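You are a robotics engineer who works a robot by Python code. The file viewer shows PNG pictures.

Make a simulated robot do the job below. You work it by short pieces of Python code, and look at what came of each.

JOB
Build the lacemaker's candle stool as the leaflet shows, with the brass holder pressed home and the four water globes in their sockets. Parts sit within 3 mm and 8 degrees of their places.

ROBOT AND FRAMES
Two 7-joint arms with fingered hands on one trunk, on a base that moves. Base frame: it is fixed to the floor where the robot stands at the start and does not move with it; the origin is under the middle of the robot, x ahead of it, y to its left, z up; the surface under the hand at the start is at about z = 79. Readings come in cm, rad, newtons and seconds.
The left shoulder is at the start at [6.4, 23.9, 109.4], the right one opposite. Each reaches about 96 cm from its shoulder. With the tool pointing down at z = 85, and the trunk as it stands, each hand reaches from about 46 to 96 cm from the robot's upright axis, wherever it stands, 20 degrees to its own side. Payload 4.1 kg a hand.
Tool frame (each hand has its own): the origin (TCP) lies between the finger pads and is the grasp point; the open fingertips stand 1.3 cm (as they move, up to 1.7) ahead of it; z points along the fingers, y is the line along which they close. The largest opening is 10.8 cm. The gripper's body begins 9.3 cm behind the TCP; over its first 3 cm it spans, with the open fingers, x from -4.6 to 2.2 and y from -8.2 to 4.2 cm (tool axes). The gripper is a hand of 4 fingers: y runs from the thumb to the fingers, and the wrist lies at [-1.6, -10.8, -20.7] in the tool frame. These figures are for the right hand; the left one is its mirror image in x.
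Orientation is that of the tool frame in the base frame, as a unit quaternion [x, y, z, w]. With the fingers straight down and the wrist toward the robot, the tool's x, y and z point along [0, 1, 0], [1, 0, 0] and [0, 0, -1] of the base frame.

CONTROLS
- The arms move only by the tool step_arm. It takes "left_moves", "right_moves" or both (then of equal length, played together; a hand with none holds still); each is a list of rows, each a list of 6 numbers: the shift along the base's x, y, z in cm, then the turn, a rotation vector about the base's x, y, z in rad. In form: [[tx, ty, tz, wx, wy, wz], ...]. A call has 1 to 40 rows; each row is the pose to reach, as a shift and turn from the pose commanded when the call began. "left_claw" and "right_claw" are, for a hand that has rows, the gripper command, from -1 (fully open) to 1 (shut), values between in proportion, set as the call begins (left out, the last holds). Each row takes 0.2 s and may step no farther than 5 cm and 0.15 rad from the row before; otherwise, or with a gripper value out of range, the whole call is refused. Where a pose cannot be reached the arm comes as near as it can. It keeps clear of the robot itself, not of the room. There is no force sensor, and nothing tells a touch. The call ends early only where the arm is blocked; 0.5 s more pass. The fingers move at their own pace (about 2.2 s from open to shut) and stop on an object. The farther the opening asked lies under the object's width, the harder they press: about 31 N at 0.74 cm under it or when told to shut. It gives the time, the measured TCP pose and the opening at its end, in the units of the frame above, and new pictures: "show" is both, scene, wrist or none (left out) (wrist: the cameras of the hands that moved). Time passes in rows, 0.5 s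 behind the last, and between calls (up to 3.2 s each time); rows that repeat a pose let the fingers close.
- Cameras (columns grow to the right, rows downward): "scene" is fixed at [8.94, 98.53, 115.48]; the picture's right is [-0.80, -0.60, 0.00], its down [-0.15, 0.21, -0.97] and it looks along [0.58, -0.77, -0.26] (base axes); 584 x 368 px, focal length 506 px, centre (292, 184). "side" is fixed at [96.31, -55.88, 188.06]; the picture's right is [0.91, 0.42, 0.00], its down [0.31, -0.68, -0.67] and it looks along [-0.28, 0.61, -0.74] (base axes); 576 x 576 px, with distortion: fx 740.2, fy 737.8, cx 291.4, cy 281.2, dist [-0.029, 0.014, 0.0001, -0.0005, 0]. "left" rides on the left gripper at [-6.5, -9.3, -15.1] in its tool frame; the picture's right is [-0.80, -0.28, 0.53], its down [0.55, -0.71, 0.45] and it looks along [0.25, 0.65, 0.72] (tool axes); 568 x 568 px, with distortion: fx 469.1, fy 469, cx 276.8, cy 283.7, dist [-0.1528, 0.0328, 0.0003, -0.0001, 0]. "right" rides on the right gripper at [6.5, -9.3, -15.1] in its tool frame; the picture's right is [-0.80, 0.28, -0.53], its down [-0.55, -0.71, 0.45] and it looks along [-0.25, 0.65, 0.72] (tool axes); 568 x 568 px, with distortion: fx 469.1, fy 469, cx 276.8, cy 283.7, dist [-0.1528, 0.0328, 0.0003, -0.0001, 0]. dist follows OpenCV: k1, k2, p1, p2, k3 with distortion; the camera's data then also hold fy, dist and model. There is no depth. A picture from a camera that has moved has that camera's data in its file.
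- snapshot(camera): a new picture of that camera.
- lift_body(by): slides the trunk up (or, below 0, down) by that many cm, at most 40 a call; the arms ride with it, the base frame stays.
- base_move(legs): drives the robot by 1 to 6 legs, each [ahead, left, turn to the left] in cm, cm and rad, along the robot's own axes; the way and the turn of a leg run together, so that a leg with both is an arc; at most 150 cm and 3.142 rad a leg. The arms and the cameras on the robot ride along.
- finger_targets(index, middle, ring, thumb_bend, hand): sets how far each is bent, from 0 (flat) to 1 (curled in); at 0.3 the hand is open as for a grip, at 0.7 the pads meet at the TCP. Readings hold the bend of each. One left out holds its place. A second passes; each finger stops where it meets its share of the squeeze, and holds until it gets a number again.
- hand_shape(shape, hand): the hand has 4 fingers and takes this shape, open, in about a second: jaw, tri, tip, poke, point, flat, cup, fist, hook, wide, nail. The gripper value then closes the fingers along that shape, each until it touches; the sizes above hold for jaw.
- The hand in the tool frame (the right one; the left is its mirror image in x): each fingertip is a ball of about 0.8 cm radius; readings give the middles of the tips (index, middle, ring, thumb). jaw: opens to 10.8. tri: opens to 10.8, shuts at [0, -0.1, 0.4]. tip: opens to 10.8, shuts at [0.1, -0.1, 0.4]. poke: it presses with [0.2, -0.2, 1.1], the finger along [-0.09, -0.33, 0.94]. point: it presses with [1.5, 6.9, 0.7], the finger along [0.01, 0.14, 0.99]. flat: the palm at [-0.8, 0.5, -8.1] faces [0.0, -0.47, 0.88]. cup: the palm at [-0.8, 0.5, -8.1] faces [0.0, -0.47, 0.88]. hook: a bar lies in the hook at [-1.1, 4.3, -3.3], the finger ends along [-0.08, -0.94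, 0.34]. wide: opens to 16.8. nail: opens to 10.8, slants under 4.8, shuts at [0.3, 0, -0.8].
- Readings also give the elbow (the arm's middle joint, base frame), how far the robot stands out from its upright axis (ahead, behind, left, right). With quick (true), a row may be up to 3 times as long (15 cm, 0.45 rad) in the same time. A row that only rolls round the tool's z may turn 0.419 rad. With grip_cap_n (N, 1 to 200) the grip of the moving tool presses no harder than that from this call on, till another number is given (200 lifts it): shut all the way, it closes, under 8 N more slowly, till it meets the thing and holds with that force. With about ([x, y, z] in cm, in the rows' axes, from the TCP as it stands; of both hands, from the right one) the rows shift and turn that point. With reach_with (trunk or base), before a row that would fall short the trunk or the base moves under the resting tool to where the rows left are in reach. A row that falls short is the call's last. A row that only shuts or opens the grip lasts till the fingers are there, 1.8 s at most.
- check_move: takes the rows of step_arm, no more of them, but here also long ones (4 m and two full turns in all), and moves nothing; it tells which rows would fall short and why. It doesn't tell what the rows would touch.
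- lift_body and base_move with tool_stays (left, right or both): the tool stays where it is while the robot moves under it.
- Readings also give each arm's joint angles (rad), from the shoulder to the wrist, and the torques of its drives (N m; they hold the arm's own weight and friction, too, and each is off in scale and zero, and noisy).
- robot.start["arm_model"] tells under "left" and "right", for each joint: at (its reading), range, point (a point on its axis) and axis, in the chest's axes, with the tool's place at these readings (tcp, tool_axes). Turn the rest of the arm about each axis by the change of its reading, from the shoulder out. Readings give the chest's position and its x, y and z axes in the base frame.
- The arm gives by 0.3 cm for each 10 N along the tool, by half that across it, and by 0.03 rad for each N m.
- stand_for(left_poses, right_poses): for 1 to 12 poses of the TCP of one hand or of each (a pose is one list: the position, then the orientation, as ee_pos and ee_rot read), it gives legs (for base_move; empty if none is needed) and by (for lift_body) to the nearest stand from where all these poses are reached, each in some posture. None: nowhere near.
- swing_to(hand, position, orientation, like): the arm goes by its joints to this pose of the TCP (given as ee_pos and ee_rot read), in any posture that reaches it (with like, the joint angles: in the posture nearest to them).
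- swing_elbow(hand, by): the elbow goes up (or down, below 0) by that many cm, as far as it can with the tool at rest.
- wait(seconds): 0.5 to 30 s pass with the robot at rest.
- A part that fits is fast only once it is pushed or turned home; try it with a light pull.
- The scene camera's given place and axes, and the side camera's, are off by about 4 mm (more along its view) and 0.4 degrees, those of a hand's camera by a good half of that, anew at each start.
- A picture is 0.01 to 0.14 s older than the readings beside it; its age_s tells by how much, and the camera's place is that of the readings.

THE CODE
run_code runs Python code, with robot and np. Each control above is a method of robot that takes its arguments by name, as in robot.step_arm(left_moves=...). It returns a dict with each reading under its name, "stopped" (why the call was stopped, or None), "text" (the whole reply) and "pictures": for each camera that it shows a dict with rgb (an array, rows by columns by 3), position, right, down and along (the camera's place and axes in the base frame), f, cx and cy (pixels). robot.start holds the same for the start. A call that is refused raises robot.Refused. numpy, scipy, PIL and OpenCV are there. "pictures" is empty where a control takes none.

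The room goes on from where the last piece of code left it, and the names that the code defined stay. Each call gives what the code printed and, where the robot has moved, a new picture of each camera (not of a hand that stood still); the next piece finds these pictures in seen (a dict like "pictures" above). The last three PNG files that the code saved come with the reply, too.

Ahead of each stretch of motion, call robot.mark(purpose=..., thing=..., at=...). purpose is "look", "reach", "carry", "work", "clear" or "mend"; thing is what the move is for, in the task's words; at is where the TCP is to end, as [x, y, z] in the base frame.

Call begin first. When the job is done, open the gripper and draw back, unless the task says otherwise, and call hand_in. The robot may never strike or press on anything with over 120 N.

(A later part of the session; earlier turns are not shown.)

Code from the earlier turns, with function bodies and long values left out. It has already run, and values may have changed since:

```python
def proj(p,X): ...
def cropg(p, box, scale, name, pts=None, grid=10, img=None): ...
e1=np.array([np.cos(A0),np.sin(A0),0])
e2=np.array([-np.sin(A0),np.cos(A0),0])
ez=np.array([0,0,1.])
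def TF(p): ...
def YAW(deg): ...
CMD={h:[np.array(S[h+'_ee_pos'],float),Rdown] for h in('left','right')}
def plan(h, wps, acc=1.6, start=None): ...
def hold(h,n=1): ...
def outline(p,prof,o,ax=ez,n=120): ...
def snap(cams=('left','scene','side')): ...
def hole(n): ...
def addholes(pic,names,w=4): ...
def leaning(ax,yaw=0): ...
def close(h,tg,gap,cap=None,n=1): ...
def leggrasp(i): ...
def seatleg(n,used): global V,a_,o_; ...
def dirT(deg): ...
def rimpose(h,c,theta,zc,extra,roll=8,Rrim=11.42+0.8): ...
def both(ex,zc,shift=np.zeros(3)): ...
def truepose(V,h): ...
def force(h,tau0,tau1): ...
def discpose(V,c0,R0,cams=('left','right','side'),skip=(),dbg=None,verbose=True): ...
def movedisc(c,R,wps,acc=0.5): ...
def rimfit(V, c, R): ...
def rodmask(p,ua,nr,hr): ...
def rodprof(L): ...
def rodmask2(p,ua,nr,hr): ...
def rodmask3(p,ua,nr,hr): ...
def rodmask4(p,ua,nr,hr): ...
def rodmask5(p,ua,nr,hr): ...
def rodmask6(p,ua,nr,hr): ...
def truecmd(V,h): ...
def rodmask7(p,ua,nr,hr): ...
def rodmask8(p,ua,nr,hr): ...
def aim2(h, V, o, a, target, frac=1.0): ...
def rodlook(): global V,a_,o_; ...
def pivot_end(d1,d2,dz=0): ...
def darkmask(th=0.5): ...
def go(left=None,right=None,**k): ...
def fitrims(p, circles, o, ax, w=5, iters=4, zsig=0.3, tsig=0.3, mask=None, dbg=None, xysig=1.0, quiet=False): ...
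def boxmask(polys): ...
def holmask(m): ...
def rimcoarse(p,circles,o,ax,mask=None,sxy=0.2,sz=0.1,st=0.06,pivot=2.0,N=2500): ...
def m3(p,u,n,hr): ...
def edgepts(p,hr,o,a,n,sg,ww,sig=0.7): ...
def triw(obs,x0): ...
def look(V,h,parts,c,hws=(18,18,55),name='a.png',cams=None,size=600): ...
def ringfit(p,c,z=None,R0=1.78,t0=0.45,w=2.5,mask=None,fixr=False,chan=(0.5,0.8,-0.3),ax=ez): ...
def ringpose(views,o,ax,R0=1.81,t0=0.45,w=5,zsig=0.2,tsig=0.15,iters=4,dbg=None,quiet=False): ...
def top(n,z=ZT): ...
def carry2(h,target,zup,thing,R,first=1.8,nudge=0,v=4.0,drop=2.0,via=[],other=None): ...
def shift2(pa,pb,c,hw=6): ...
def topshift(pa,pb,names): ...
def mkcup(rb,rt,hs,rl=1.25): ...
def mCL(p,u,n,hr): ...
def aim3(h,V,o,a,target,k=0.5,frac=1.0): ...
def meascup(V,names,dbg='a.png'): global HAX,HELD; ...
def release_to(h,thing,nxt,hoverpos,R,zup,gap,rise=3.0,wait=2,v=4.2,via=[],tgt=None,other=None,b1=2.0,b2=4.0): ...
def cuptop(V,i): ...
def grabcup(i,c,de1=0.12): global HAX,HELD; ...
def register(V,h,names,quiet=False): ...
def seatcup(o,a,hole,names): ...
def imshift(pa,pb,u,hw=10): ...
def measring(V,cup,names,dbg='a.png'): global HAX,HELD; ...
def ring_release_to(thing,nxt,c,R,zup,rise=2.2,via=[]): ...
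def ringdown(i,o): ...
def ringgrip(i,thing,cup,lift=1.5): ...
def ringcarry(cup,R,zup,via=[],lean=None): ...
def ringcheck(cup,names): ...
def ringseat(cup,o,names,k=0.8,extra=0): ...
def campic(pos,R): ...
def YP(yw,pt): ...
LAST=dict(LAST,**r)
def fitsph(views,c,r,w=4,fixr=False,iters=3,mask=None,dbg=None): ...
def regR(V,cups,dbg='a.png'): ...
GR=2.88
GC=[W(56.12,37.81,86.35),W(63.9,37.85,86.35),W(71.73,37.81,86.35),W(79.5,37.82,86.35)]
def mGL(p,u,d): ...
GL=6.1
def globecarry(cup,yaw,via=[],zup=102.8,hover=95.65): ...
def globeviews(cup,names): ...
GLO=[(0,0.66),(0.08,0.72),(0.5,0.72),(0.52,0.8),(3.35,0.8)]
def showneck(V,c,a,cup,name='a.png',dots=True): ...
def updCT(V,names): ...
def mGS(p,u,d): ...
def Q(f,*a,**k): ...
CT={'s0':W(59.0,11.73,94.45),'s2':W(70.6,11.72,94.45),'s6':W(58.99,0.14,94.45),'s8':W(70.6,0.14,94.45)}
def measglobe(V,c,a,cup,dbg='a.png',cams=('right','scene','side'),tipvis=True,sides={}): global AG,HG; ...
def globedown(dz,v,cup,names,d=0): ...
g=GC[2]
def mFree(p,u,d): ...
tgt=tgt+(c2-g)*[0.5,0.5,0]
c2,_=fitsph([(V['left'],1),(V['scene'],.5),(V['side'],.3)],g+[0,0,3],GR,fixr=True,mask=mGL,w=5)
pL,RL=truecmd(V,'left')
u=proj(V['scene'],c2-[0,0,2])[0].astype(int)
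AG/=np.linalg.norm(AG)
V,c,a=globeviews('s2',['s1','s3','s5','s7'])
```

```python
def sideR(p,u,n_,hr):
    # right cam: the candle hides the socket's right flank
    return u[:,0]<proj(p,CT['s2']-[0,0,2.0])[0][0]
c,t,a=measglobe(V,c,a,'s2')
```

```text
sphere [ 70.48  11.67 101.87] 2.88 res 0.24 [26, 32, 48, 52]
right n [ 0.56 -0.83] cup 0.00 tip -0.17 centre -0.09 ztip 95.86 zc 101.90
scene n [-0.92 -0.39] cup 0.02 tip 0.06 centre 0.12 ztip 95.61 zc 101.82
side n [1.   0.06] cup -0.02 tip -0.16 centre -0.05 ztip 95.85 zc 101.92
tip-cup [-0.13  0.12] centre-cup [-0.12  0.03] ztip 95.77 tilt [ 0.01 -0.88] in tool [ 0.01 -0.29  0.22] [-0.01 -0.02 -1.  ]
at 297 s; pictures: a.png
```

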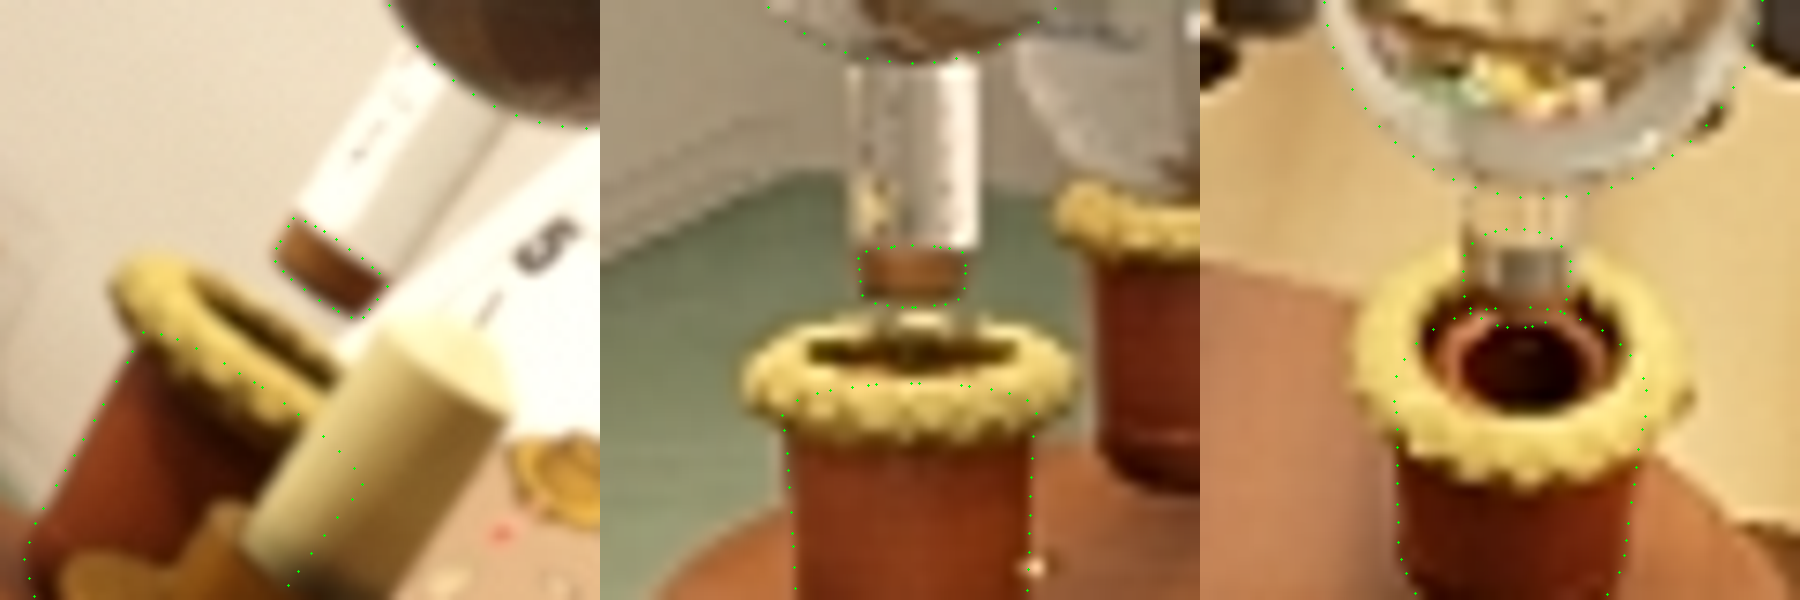

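```python
tp,Rn=aim3('left',V,t,a,[*CT['s2'][:2],95.05],k=0.65,frac=0.9)
print(TF(tp-CMD['left'][0]),np.degrees((Rn*CMD['left'][1].inv()).as_rotvec()))
go(left=plan('left',[(tp,Rn,0.45)]))
tauL=np.array(LAST['left_joint torques'])
V,c,a=globeviews('s2',['s1','s3','s5','s7'])
print('pred centre-cup',TF(c-CT['s2']),'pred tip',TF(c-GL*a-CT['s2']))
def mGS(p,u,d):
    if p is V['left']: return mGL(p,u,d)
    if p is V['right'] or p['f']<600: return (d[:,2]<0)&(d[:,2]>-2.65)
    return d[:,2]<0.5
c2,_=fitsph([(V['right'],1),(V['scene'],1),(V['side'],1),(V['left'],.6)],c,GR,fixr=True,mask=mGS,w=5)
print('centre-cup',TF(c2-CT['s2']))
showneck(V,c2,a,'s2','b.png',False)
```

```text
[ 0.12 -0.03 -0.72] [-0.79 -0.24 -0.  ]
t 297.6 rows 2
left table [ 70.91  11.74 101.35] err [ 0.   -0.03  0.  ] rot err deg [ 0.01 -0.35 -0.26] gap 4.96
   tips [[-0.93, 3.05, 0.37], [0.9, 3.1, 0.36], [2.69, -0.4, -7.13], [0.39, -3.77, 0.32]] torq [22.0, 6.75, 9.92, -2.43, 0.12, -0.28, -0.05]
  s1 [-0.18  0.  ] 0.77 0.09;  s5 [-0.16 -0.03] 0.77 0.09;registered on ['s1', 's5'] [-0.01 -0.09  0.09] [-0.07  0.03  0.02] res 0.6
right cam [ 0.06 -0.02 -0.1 ] [-0.05  0.26 -0.07] 0.33
left true-cmd [ 0.01 -0.08  0.05] [-0.01 -0.18 -0.3 ] read-cmd [-0.14 -0.1   0.06]
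pred centre-cup [ 0.02 -0.1   6.74] pred tip [ 0.04 -0.09  0.64]
sphere [ 70.65  11.57 101.13] 2.88 res 0.29 [32, 34, 48, 50]
centre-cup [ 0.05 -0.15  6.68]
at 298 s; pictures: scene, left, side, b.png
```

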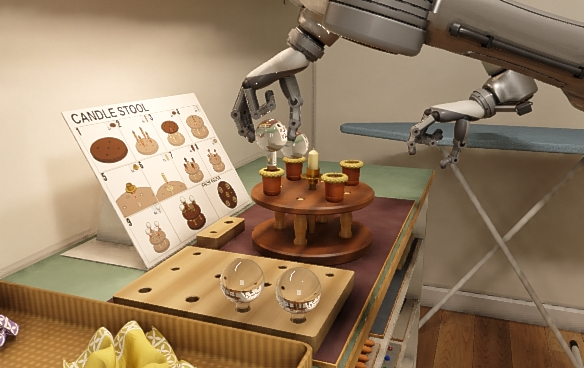

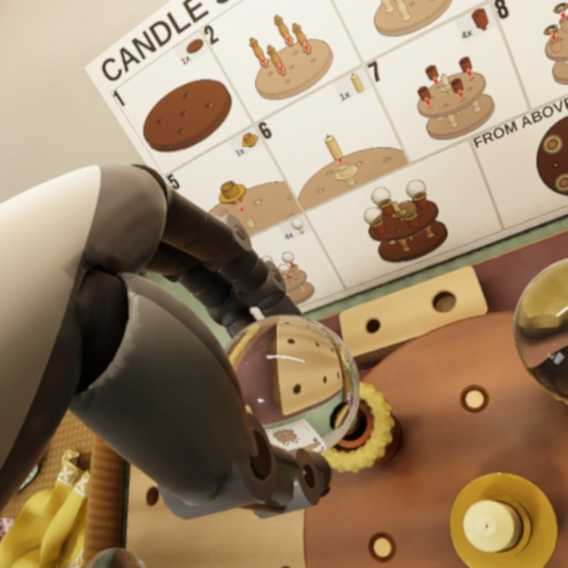

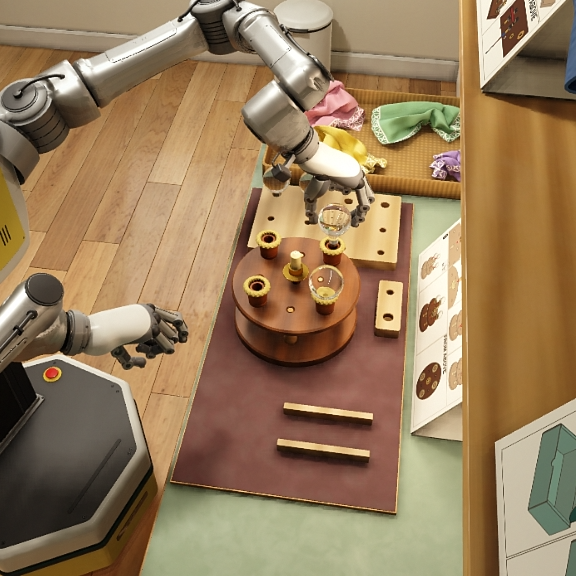

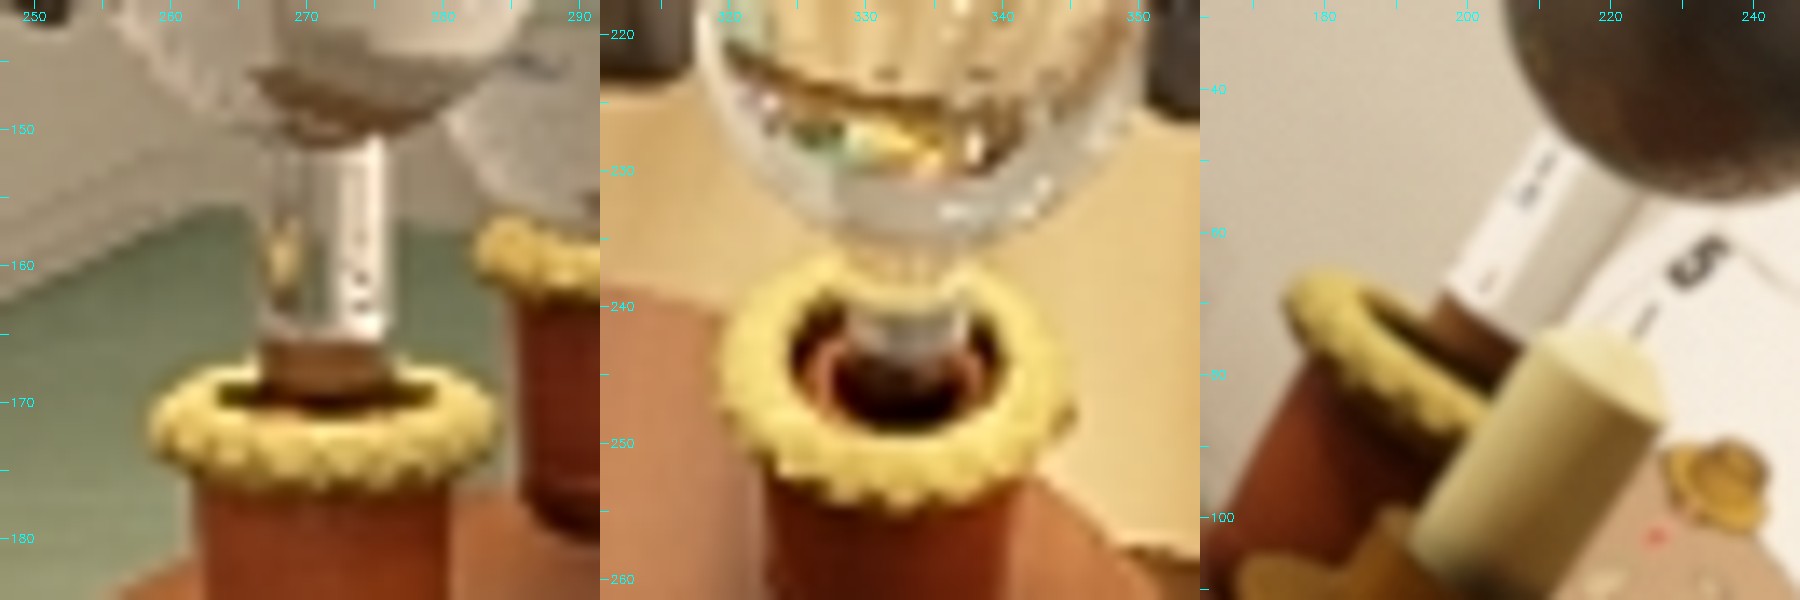

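```python
p0=CMD['left'][0]
go(left=[(p0-0.03*e1+0.08*e2-[0,0,0.2],CMD['left'][1])]+plan('left',[(p0-0.03*e1+0.08*e2-[0,0,1.4],None,0.4)],start=(p0-0.03*e1+0.08*e2-[0,0,0.2],CMD['left'][1])))
def globecheck(cup,names):
    V,c,a=globeviews(cup,names);F=force('left',tauL,LAST['left_joint torques'])
    def mGS(p,u,d):
        if p is V['left']: return mGL(p,u,d)
        if p is V['right'] or p['f']<600: return (d[:,2]<0.3)&(d[:,2]>-2.0)
        return d[:,2]<0.5
    c2,_=fitsph([(V['right'],1),(V['scene'],1),(V['side'],1),(V['left'],.6)],c,GR,fixr=True,mask=mGS,w=5)
    print('force',F,'centre-cup',TF(c2-CT[cup]),'pred',TF(c-CT[cup]))
    showneck(V,c2+[0,0,1.5],a,cup,'b.png',False)
    return V,c2,F
V,c2,F=globecheck('s2',['s1','s3','s5','s7'])
```

```text
t 299.1 rows 5
left table [ 70.84  11.84 100.05] err [-0.03 -0.    0.1 ] rot err deg [ 0.01 -0.35 -0.26] gap 4.96
   tips [[-1.06, 3.11, 0.36], [0.9, 3.1, 0.36], [2.69, -0.4, -7.13], [0.39, -3.77, 0.32]] torq [22.8, 7.65, 10.13, -2.25, 0.15, -0.21, -0.08]
  s1 [-0.03  0.02] 0.77 0.09;  s5 [-0.03 -0.  ] 0.77 0.09;registered on ['s1', 's5'] [ 0.01 -0.01  0.02] [-0.01  0.    0.01] res 0.3
right cam [ 0.09 -0.02 -0.11] [-0.04  0.3  -0.1 ] 0.34
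left true-cmd [0.01 0.03 0.06] [-0.06 -0.12 -0.34] read-cmd [-0.02  0.03  0.07]
sphere [70.61 11.75 99.78] 2.88 res 0.21 [25, 26, 49, 54]
force [-1.42  1.22  1.87] centre-cup [0.01 0.03 5.33] pred [-0.01  0.09  5.35]
at 299 s; pictures: scene, left, side, b.png
```

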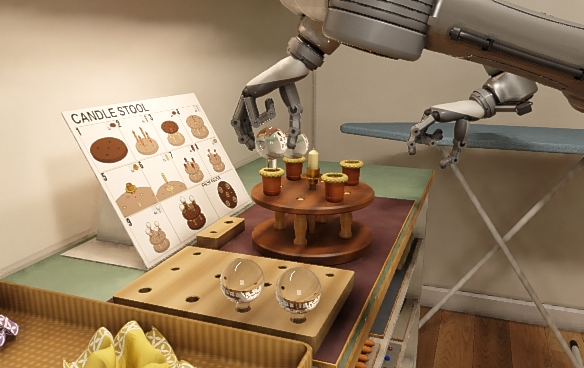

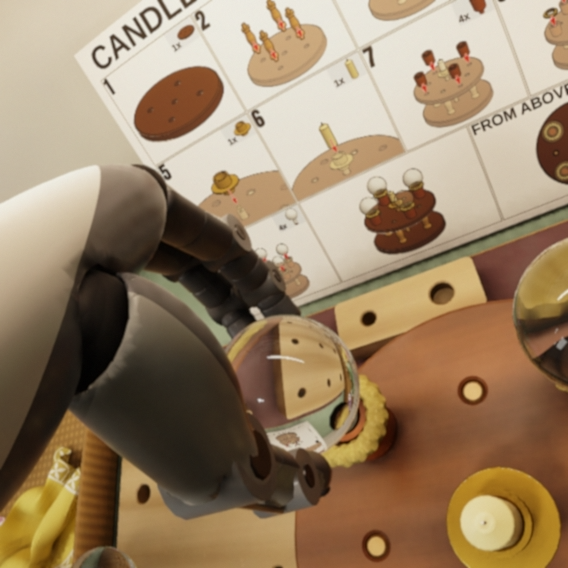

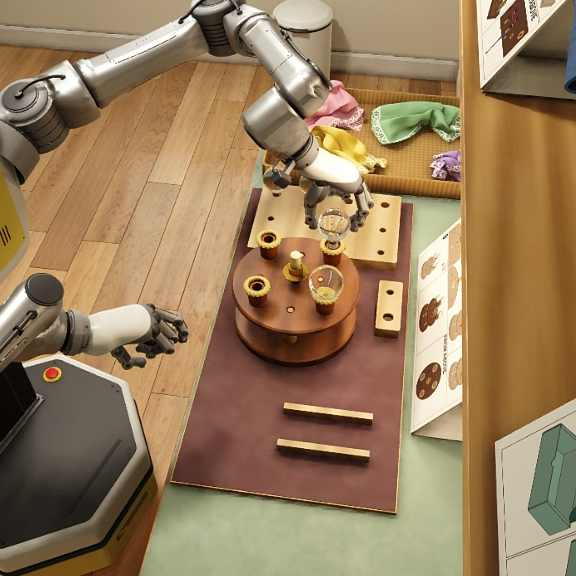

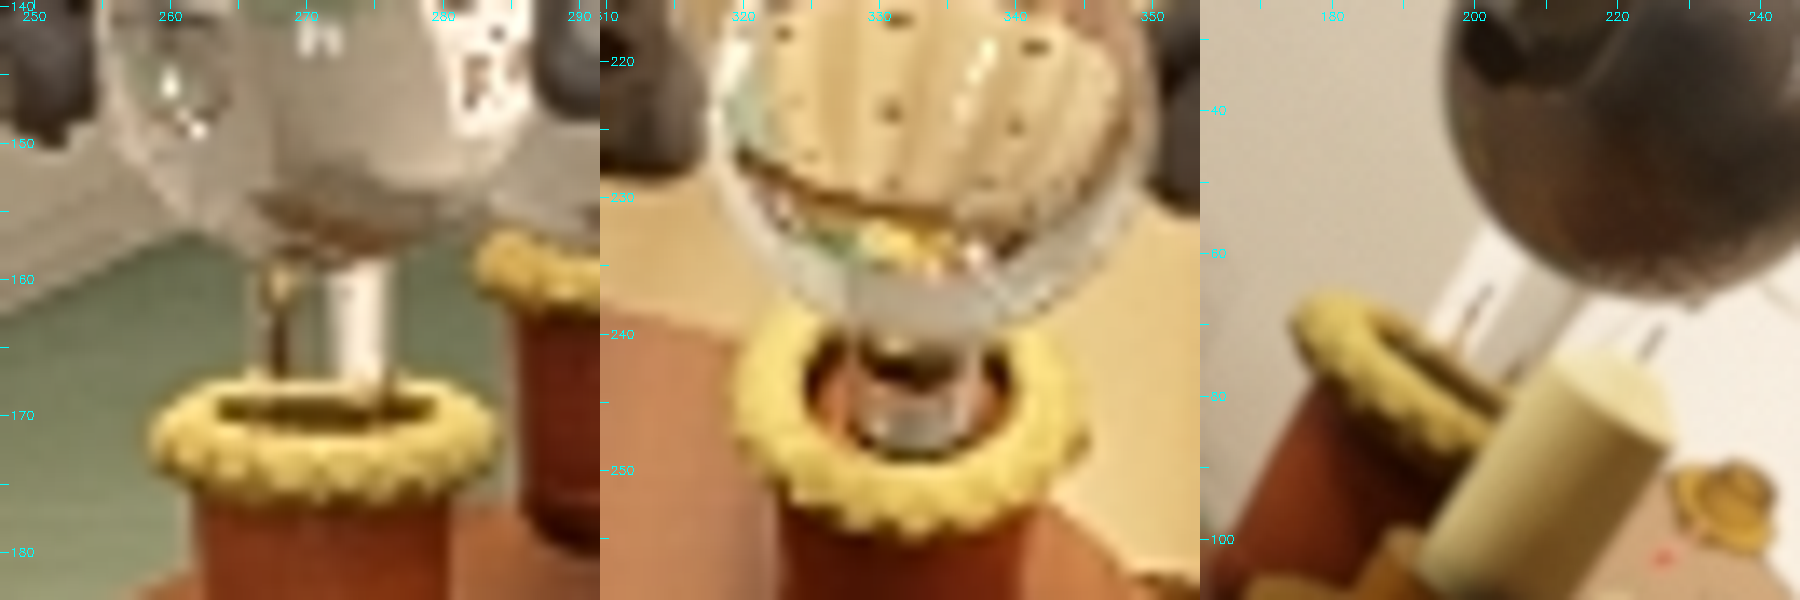

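```python
V,c2,F=globedown(2.32,0.7,'s2',['s1','s3','s5','s7'])
```

```text
t 300.4 rows 4
left table [70.83 11.79 97.74] err [-0.05 -0.06  0.11] rot err deg [ 0.09 -0.27 -0.26] gap 4.95
   tips [[-1.06, 3.11, 0.36], [0.9, 3.1, 0.36], [2.69, -0.4, -7.13], [0.39, -3.77, 0.32]] torq [20.75, 7.53, 9.29, -1.43, 0.27, -0.27, -0.03]
  s1 [-0.04 -0.05] 0.77 0.09;  s5 [-0.04 -0.06] 0.77 0.08;registered on ['s1', 's5'] [-0.04 -0.01  0.03] [-0.01  0.03  0.  ] res 0.4
right cam [ 0.13 -0.04 -0.1 ] [-0.02  0.35 -0.07] 0.3
left true-cmd [-0.   -0.02  0.11] [-0.05 -0.17 -0.32] read-cmd [-0.04 -0.07  0.1 ]
sphere [70.63 11.73 97.52] 2.88 res 0.35 [24, 26, 46, 53]
force [-2.57  1.64 -0.77] centre-cup [0.03 0.01 3.07] pred [-0.02  0.04  3.08]
at 300 s; pictures: scene, left, side, b.png
```

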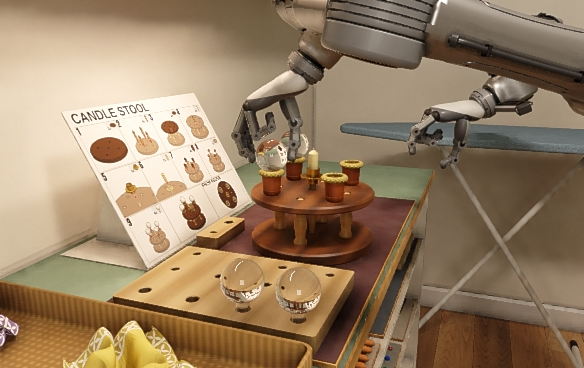

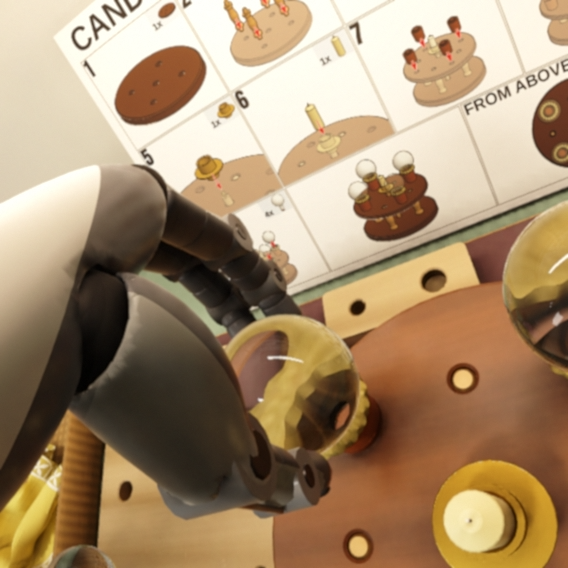

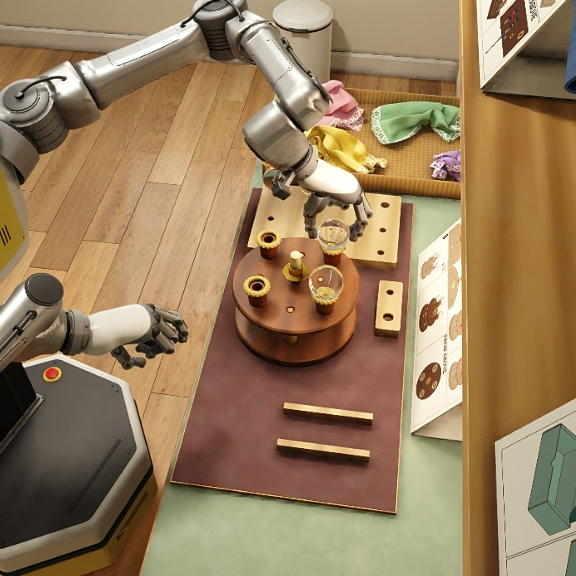

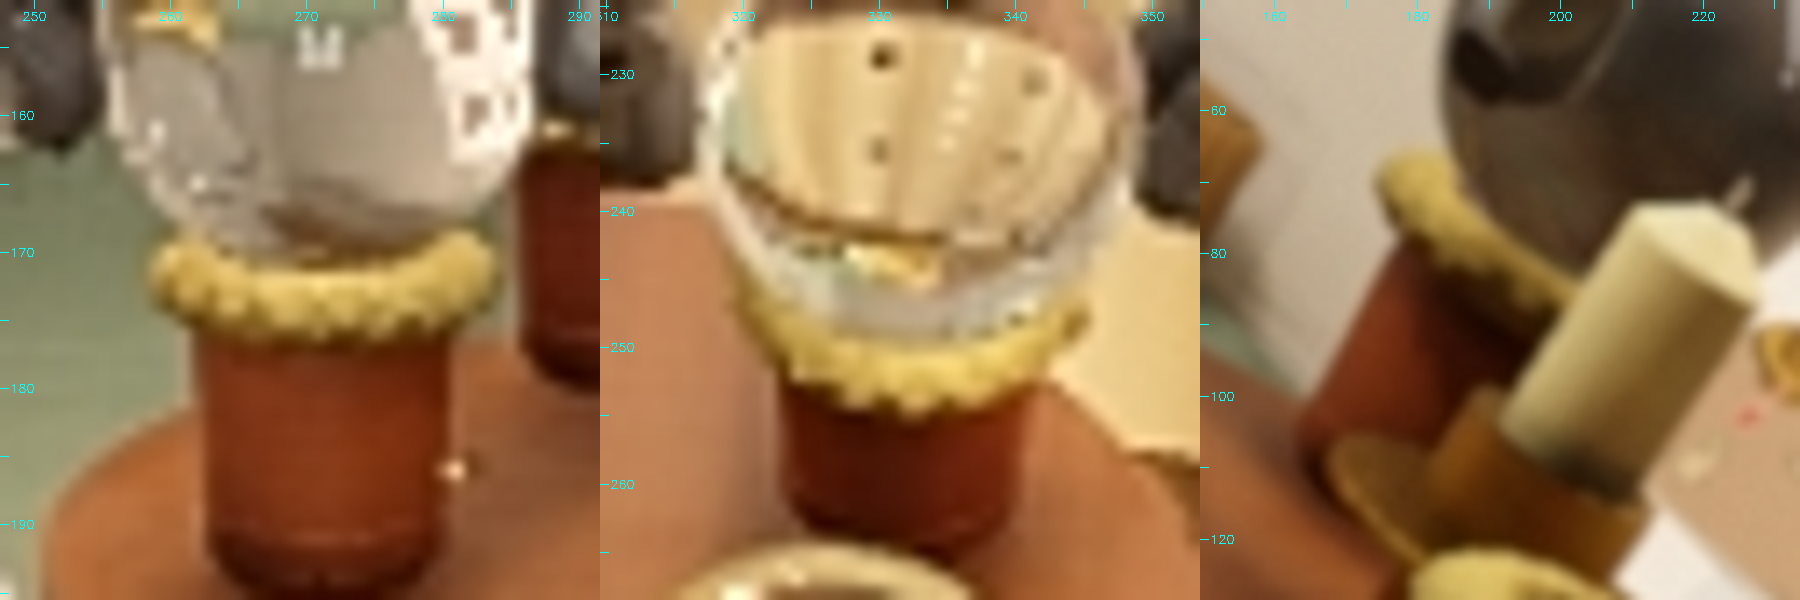

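```python
g=GC[1];tgt=g+[0,0,0.22]+0.12*e1+0.04*e2
hv=tgt.copy();hv[2]=93
release_to('left','water globe','water globe',hv,YAW(40),103.0,7.0,rise=4.2,wait=2,tgt=tgt,b1=1.0,b2=6.0)
V=snap(['left','right','side','scene']);regR(V,['s0','s2','s6','s8'],dbg=None)
for cup in ['s8','s2']:
    c,_=fitsph([(V['right'],1),(V['scene'],1),(V['side'],1)],CT[cup]+[0,0,3.1],GR,fixr=True,mask=mFree,w=4)
    print(cup,'placed centre-cup',TF(c-CT[cup]))
showneck(V,c+[0,0,2.5],ez,'s2','b.png',False)
c2,_=fitsph([(V['left'],1),(V['scene'],.5),(V['side'],.3)],g,GR,fixr=True,mask=mGL,w=5)
print('next',TF(c2),TF(c2-g))
```

```text
right cam [ 0.09 -0.05 -0.1 ] [-0.02  0.28 -0.04] 0.3
sphere [70.61  0.16 97.61] 2.88 res 0.25 [63, 43, 75]
s8 placed centre-cup [0.01 0.02 3.16]
sphere [70.6 11.7 97.6] 2.88 res 0.29 [63, 37, 63]
s2 placed centre-cup [-0.   -0.02  3.15]
sphere [63.86 37.7  86.46] 2.88 res 0.18 [72, 44, 76]
next [63.86 37.7  86.46] [-0.04 -0.15  0.11]
at 306 s; pictures: scene, left, side, b.png
```

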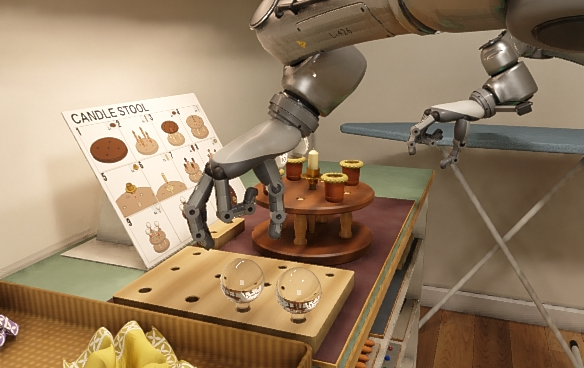

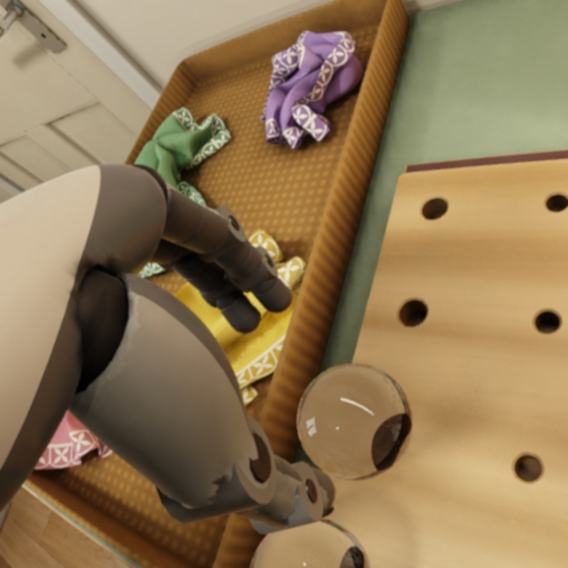

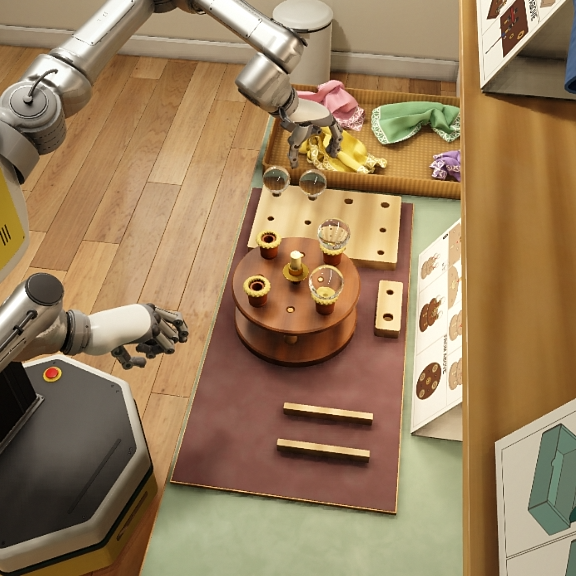

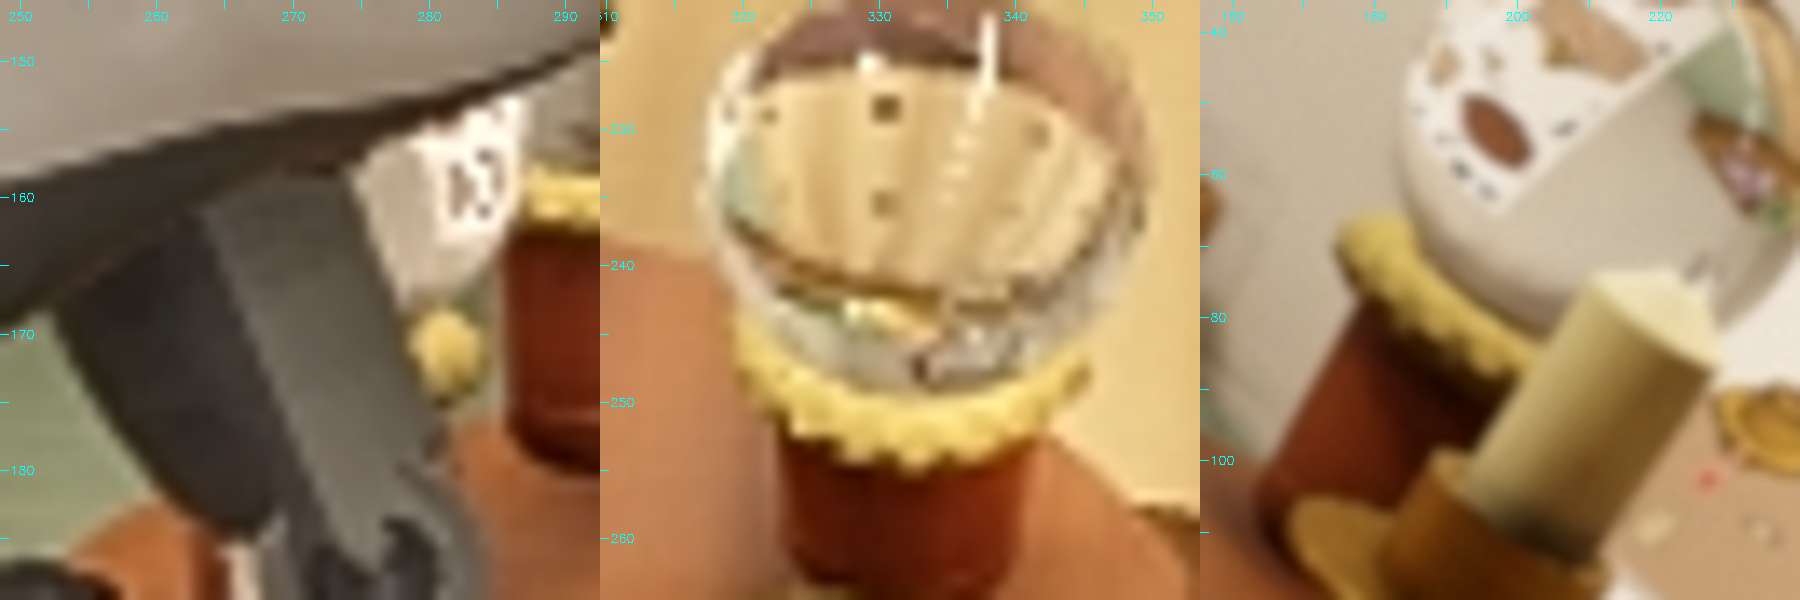

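```python
def takeglobe(g,tgt,cup):
    go(left=plan('left',[(tgt,YAW(40),1.6)]))
    V=snap(['left','side','scene'])
    c2,_=fitsph([(V['left'],1),(V['scene'],.5),(V['side'],.3)],g,GR,fixr=True,mask=mGL,w=5)
    pL,RL=truecmd(V,'left');q=RL.inv().apply(c2-pL);print('in tool',q)
    if np.abs(q-[0.03,0,0.3]).max()>0.25: print('off centre; not closing');return None
    go(left=hold('left',1),lgap=0,cap=10)
    robot.mark(purpose='carry',thing='water globe',at=[float(x) for x in CT[cup]+[0,0,3.2]])
    go(left=plan('left',[(CMD['left'][0]+[0,0,3.0],None,0.9)]))
    V=snap(['left','side','scene'])
    c2,_=fitsph([(V['left'],1),(V['scene'],.5),(V['side'],.3)],g+[0,0,3],GR,fixr=True,mask=mGL,w=5)
    pL,RL=truecmd(V,'left');q=RL.inv().apply(c2-pL);print('in tool',q)
    u=proj(V['scene'],c2-[0,0,2])[0].astype(int)
    cropg(V['scene'],(u[0]-45,u[1]-45,u[0]+45,u[1]+45),7,'a.png',outline(V['scene'],GLO,c2-GL*ez,ez,40))
    return q
tgt=tgt+(c2-g)*[0.4,0.4,0]
q=takeglobe(g,tgt,'s6')
```

```text
t 307.2 rows 5
left table [64.02 37.87 86.55] err [ 0.02  0.04 -0.02] rot err deg [ 0.32  0.07 -0.17] gap 7.24
   tips [[-0.89, 4.3, 0.43], [0.9, 4.25, 0.52], [2.74, -0.76, -6.01], [0.48, -4.32, 0.23]] torq [13.37, 11.16, 9.08, -1.49, 0.13, 0.03, -0.02]
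sphere [64.01 37.79 86.61] 2.88 res 0.18 [43, 47, 69]
left true-cmd [0.18 0.13 0.19] [ 0.02  0.11 -0.23] read-cmd [0.18 0.13 0.19]
in tool [-0.02 -0.24  0.14]
t 308.5 rows 1
left table [64.   37.82 86.54] err [-0.01 -0.02 -0.03] rot err deg [ 0.25 -0.03 -0.17] gap 5.17
   tips [[-1.03, 3.24, 0.42], [0.92, 3.3, 0.38], [2.65, -0.77, -6.18], [0.29, -3.61, 0.26]] torq [13.17, 10.22, 9.11, -1.71, 0.0, -0.01, -0.02]
t 309.8 rows 4
left table [63.89 37.85 89.67] err [-0.11  0.01  0.1 ] rot err deg [ 0.25 -0.03 -0.17] gap 5.05
   tips [[-0.86, 3.18, 0.41], [0.94, 3.13, 0.36], [2.69, -0.41, -7.15], [0.29, -3.61, 0.26]] torq [13.21, 10.29, 9.49, -2.26, 0.1, -0.01, -0.07]
sphere [63.87 37.69 89.35] 2.88 res 0.12 [44, 47, 81]
left true-cmd [-0.03 -0.11  0.05] [-0.05  0.11 -0.25] read-cmd [-0.03 -0.11  0.05]
in tool [ 0.04 -0.1   0.27]
at 310 s; pictures: scene, left, side, a.png
```

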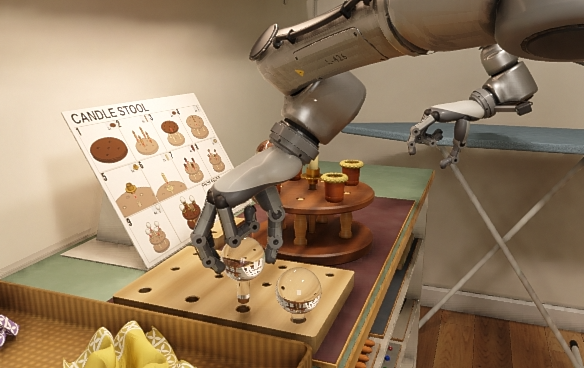

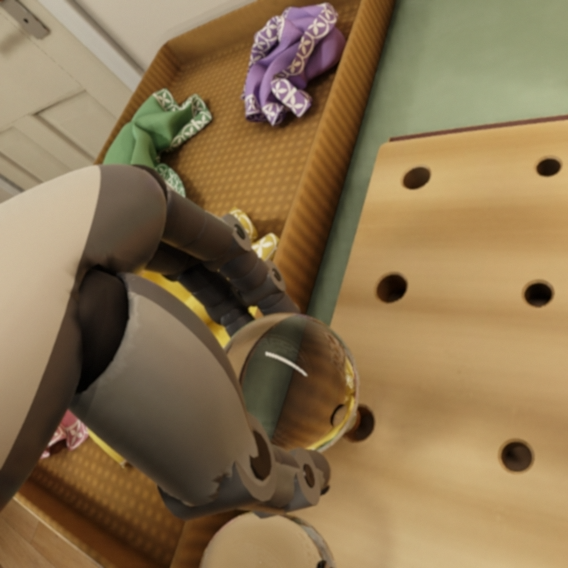

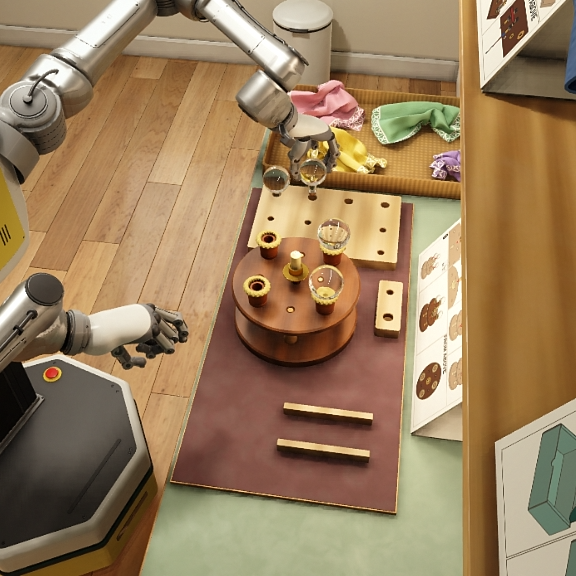

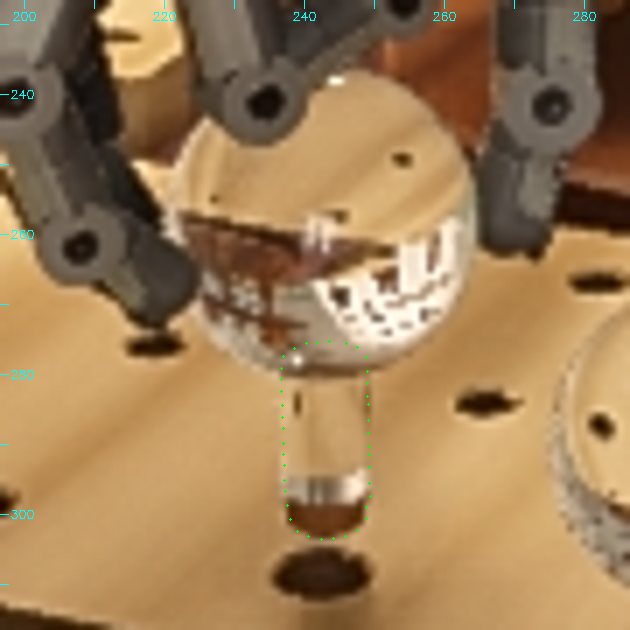

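```python
HG=np.array([-0.02,-0.22,0.2]);AG=np.array([0.0,-0.02,-1]);AG/=np.linalg.norm(AG)
globecarry('s6',5,zup=102.9,hover=95.75)
V,c,a=globeviews('s6',['s1','s3','s5','s7'])
c,t,a=measglobe(V,c,a,'s6')
```

```text
t 313.7 rows 17
left table [ 59.37   0.28 102.1 ] err [0.08 0.02 0.05] rot err deg [-0.11  0.02 -0.26] gap 5.01
   tips [[-1.03, 3.01, 0.36], [0.88, 3.16, 0.56], [2.69, -0.41, -7.15], [0.29, -3.61, 0.26]] torq [21.38, 7.1, 9.5, -2.79, 0.09, -0.11, -0.03]
  s1 [0.17 0.02] 0.75 0.29;  s3 [ 0.12 -0.1 ] 0.57 0.2;  s5 [-0.27  0.23] 0.77 0.23;  s7 [-0.17 -0.  ] 0.76 0.01;registered on ['s1', 's7'] [-0.02 -0.02  0.01] [0.01 0.02 0.11] res 4.2
right cam [ 0.06  0.04 -0.15] [-0.03  0.19 -0.12] 0.32
left true-cmd [-0.13 -0.    0.08] [-0.13  0.11 -0.34] read-cmd [-0.15 -0.01  0.07]
sphere [ 58.94   0.1  101.95] 2.88 res 0.21 [30, 30, 48, 52]
right n [ 0.48 -0.88] cup 0.01 tip 0.01 centre 0.02 ztip 95.88 zc 101.97
scene n [-0.97 -0.24] cup 0.03 tip -0.02 centre 0.02 ztip 95.66 zc 101.85
side n [0.98 0.21] cup -0.05 tip 0.11 centre 0.06 ztip 95.95 zc 102.10
tip-cup [0.03 0.01] centre-cup [ 0.   -0.03] ztip 95.85 tilt [-0.32 -0.35] in tool [-0.13 -0.18  0.18] [-0.01 -0.03 -1.  ]
at 314 s; pictures: scene, left, side, a.png
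```

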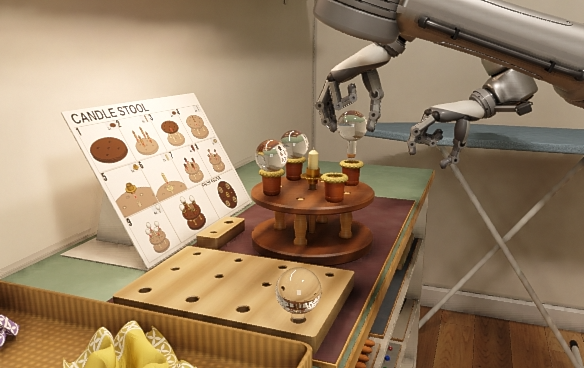

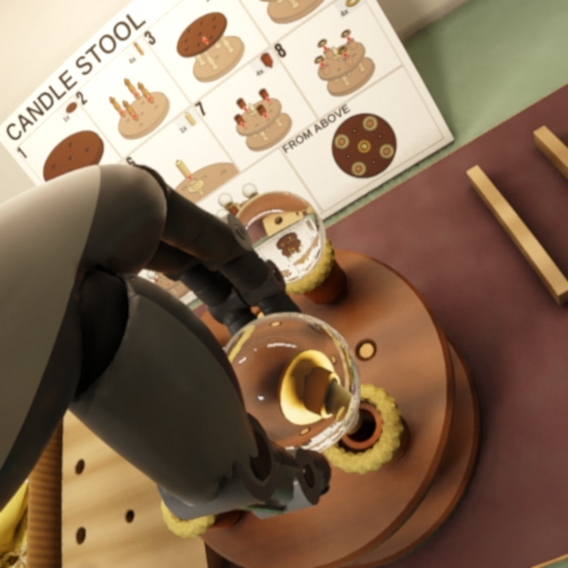

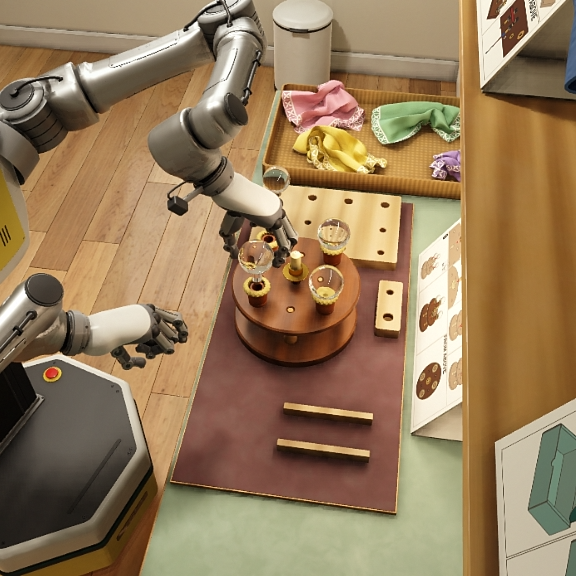

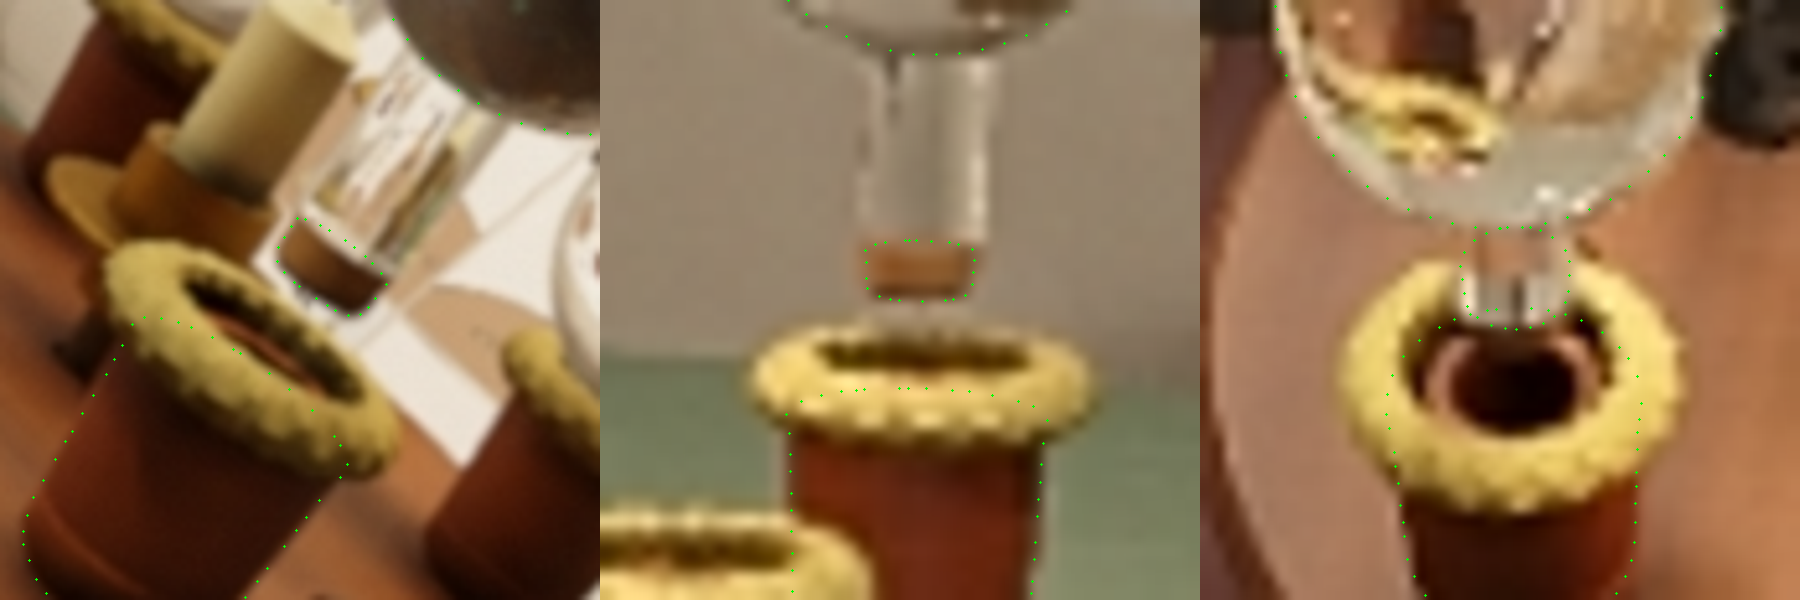

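```python
tauL=np.array(LAST['left_joint torques'])
tp,Rn=aim3('left',V,t,a,[*CT['s6'][:2],95.1],k=0.5,frac=0.5)
print(TF(tp-CMD['left'][0]),np.degrees((Rn*CMD['left'][1].inv()).as_rotvec()))
go(left=plan('left',[(tp,Rn,0.45),(tp-[0,0,1.3],Rn,0.4)]))
V,c2,F=globecheck('s6',['s7'])
```

```text
[-0.09  0.   -0.71] [-0.29  0.14 -0.  ]
t 315.2 rows 5
left table [ 59.07   0.3  100.08] err [-0.13  0.04  0.05] rot err deg [ 0.13 -0.19 -0.26] gap 5.01
   tips [[-1.03, 3.01, 0.36], [0.93, 3.13, 0.41], [2.69, -0.41, -7.15], [0.29, -3.61, 0.26]] torq [22.48, 6.87, 9.33, -2.73, 0.14, 0.03, -0.07]
  s7 [-0.06 -0.07] 0.76 0.09;registered on ['s7'] [-0.05 -0.01  0.01] [-0.01  0.04 -0.  ] res 0.3
right cam [ 0.08  0.05 -0.12] [-0.02  0.27 -0.21] 0.3
left true-cmd [-0.07 -0.14  0.06] [ 0.1  -0.15 -0.31] read-cmd [-0.1  -0.19  0.03]
sphere [58.89 -0.02 99.93] 2.88 res 0.19 [21, 26, 50, 52]
force [-0.7  -0.12  1.21] centre-cup [-0.1  -0.16  5.48] pred [-0.03 -0.16  5.47]
at 315 s; pictures: scene, left, side, b.png
```

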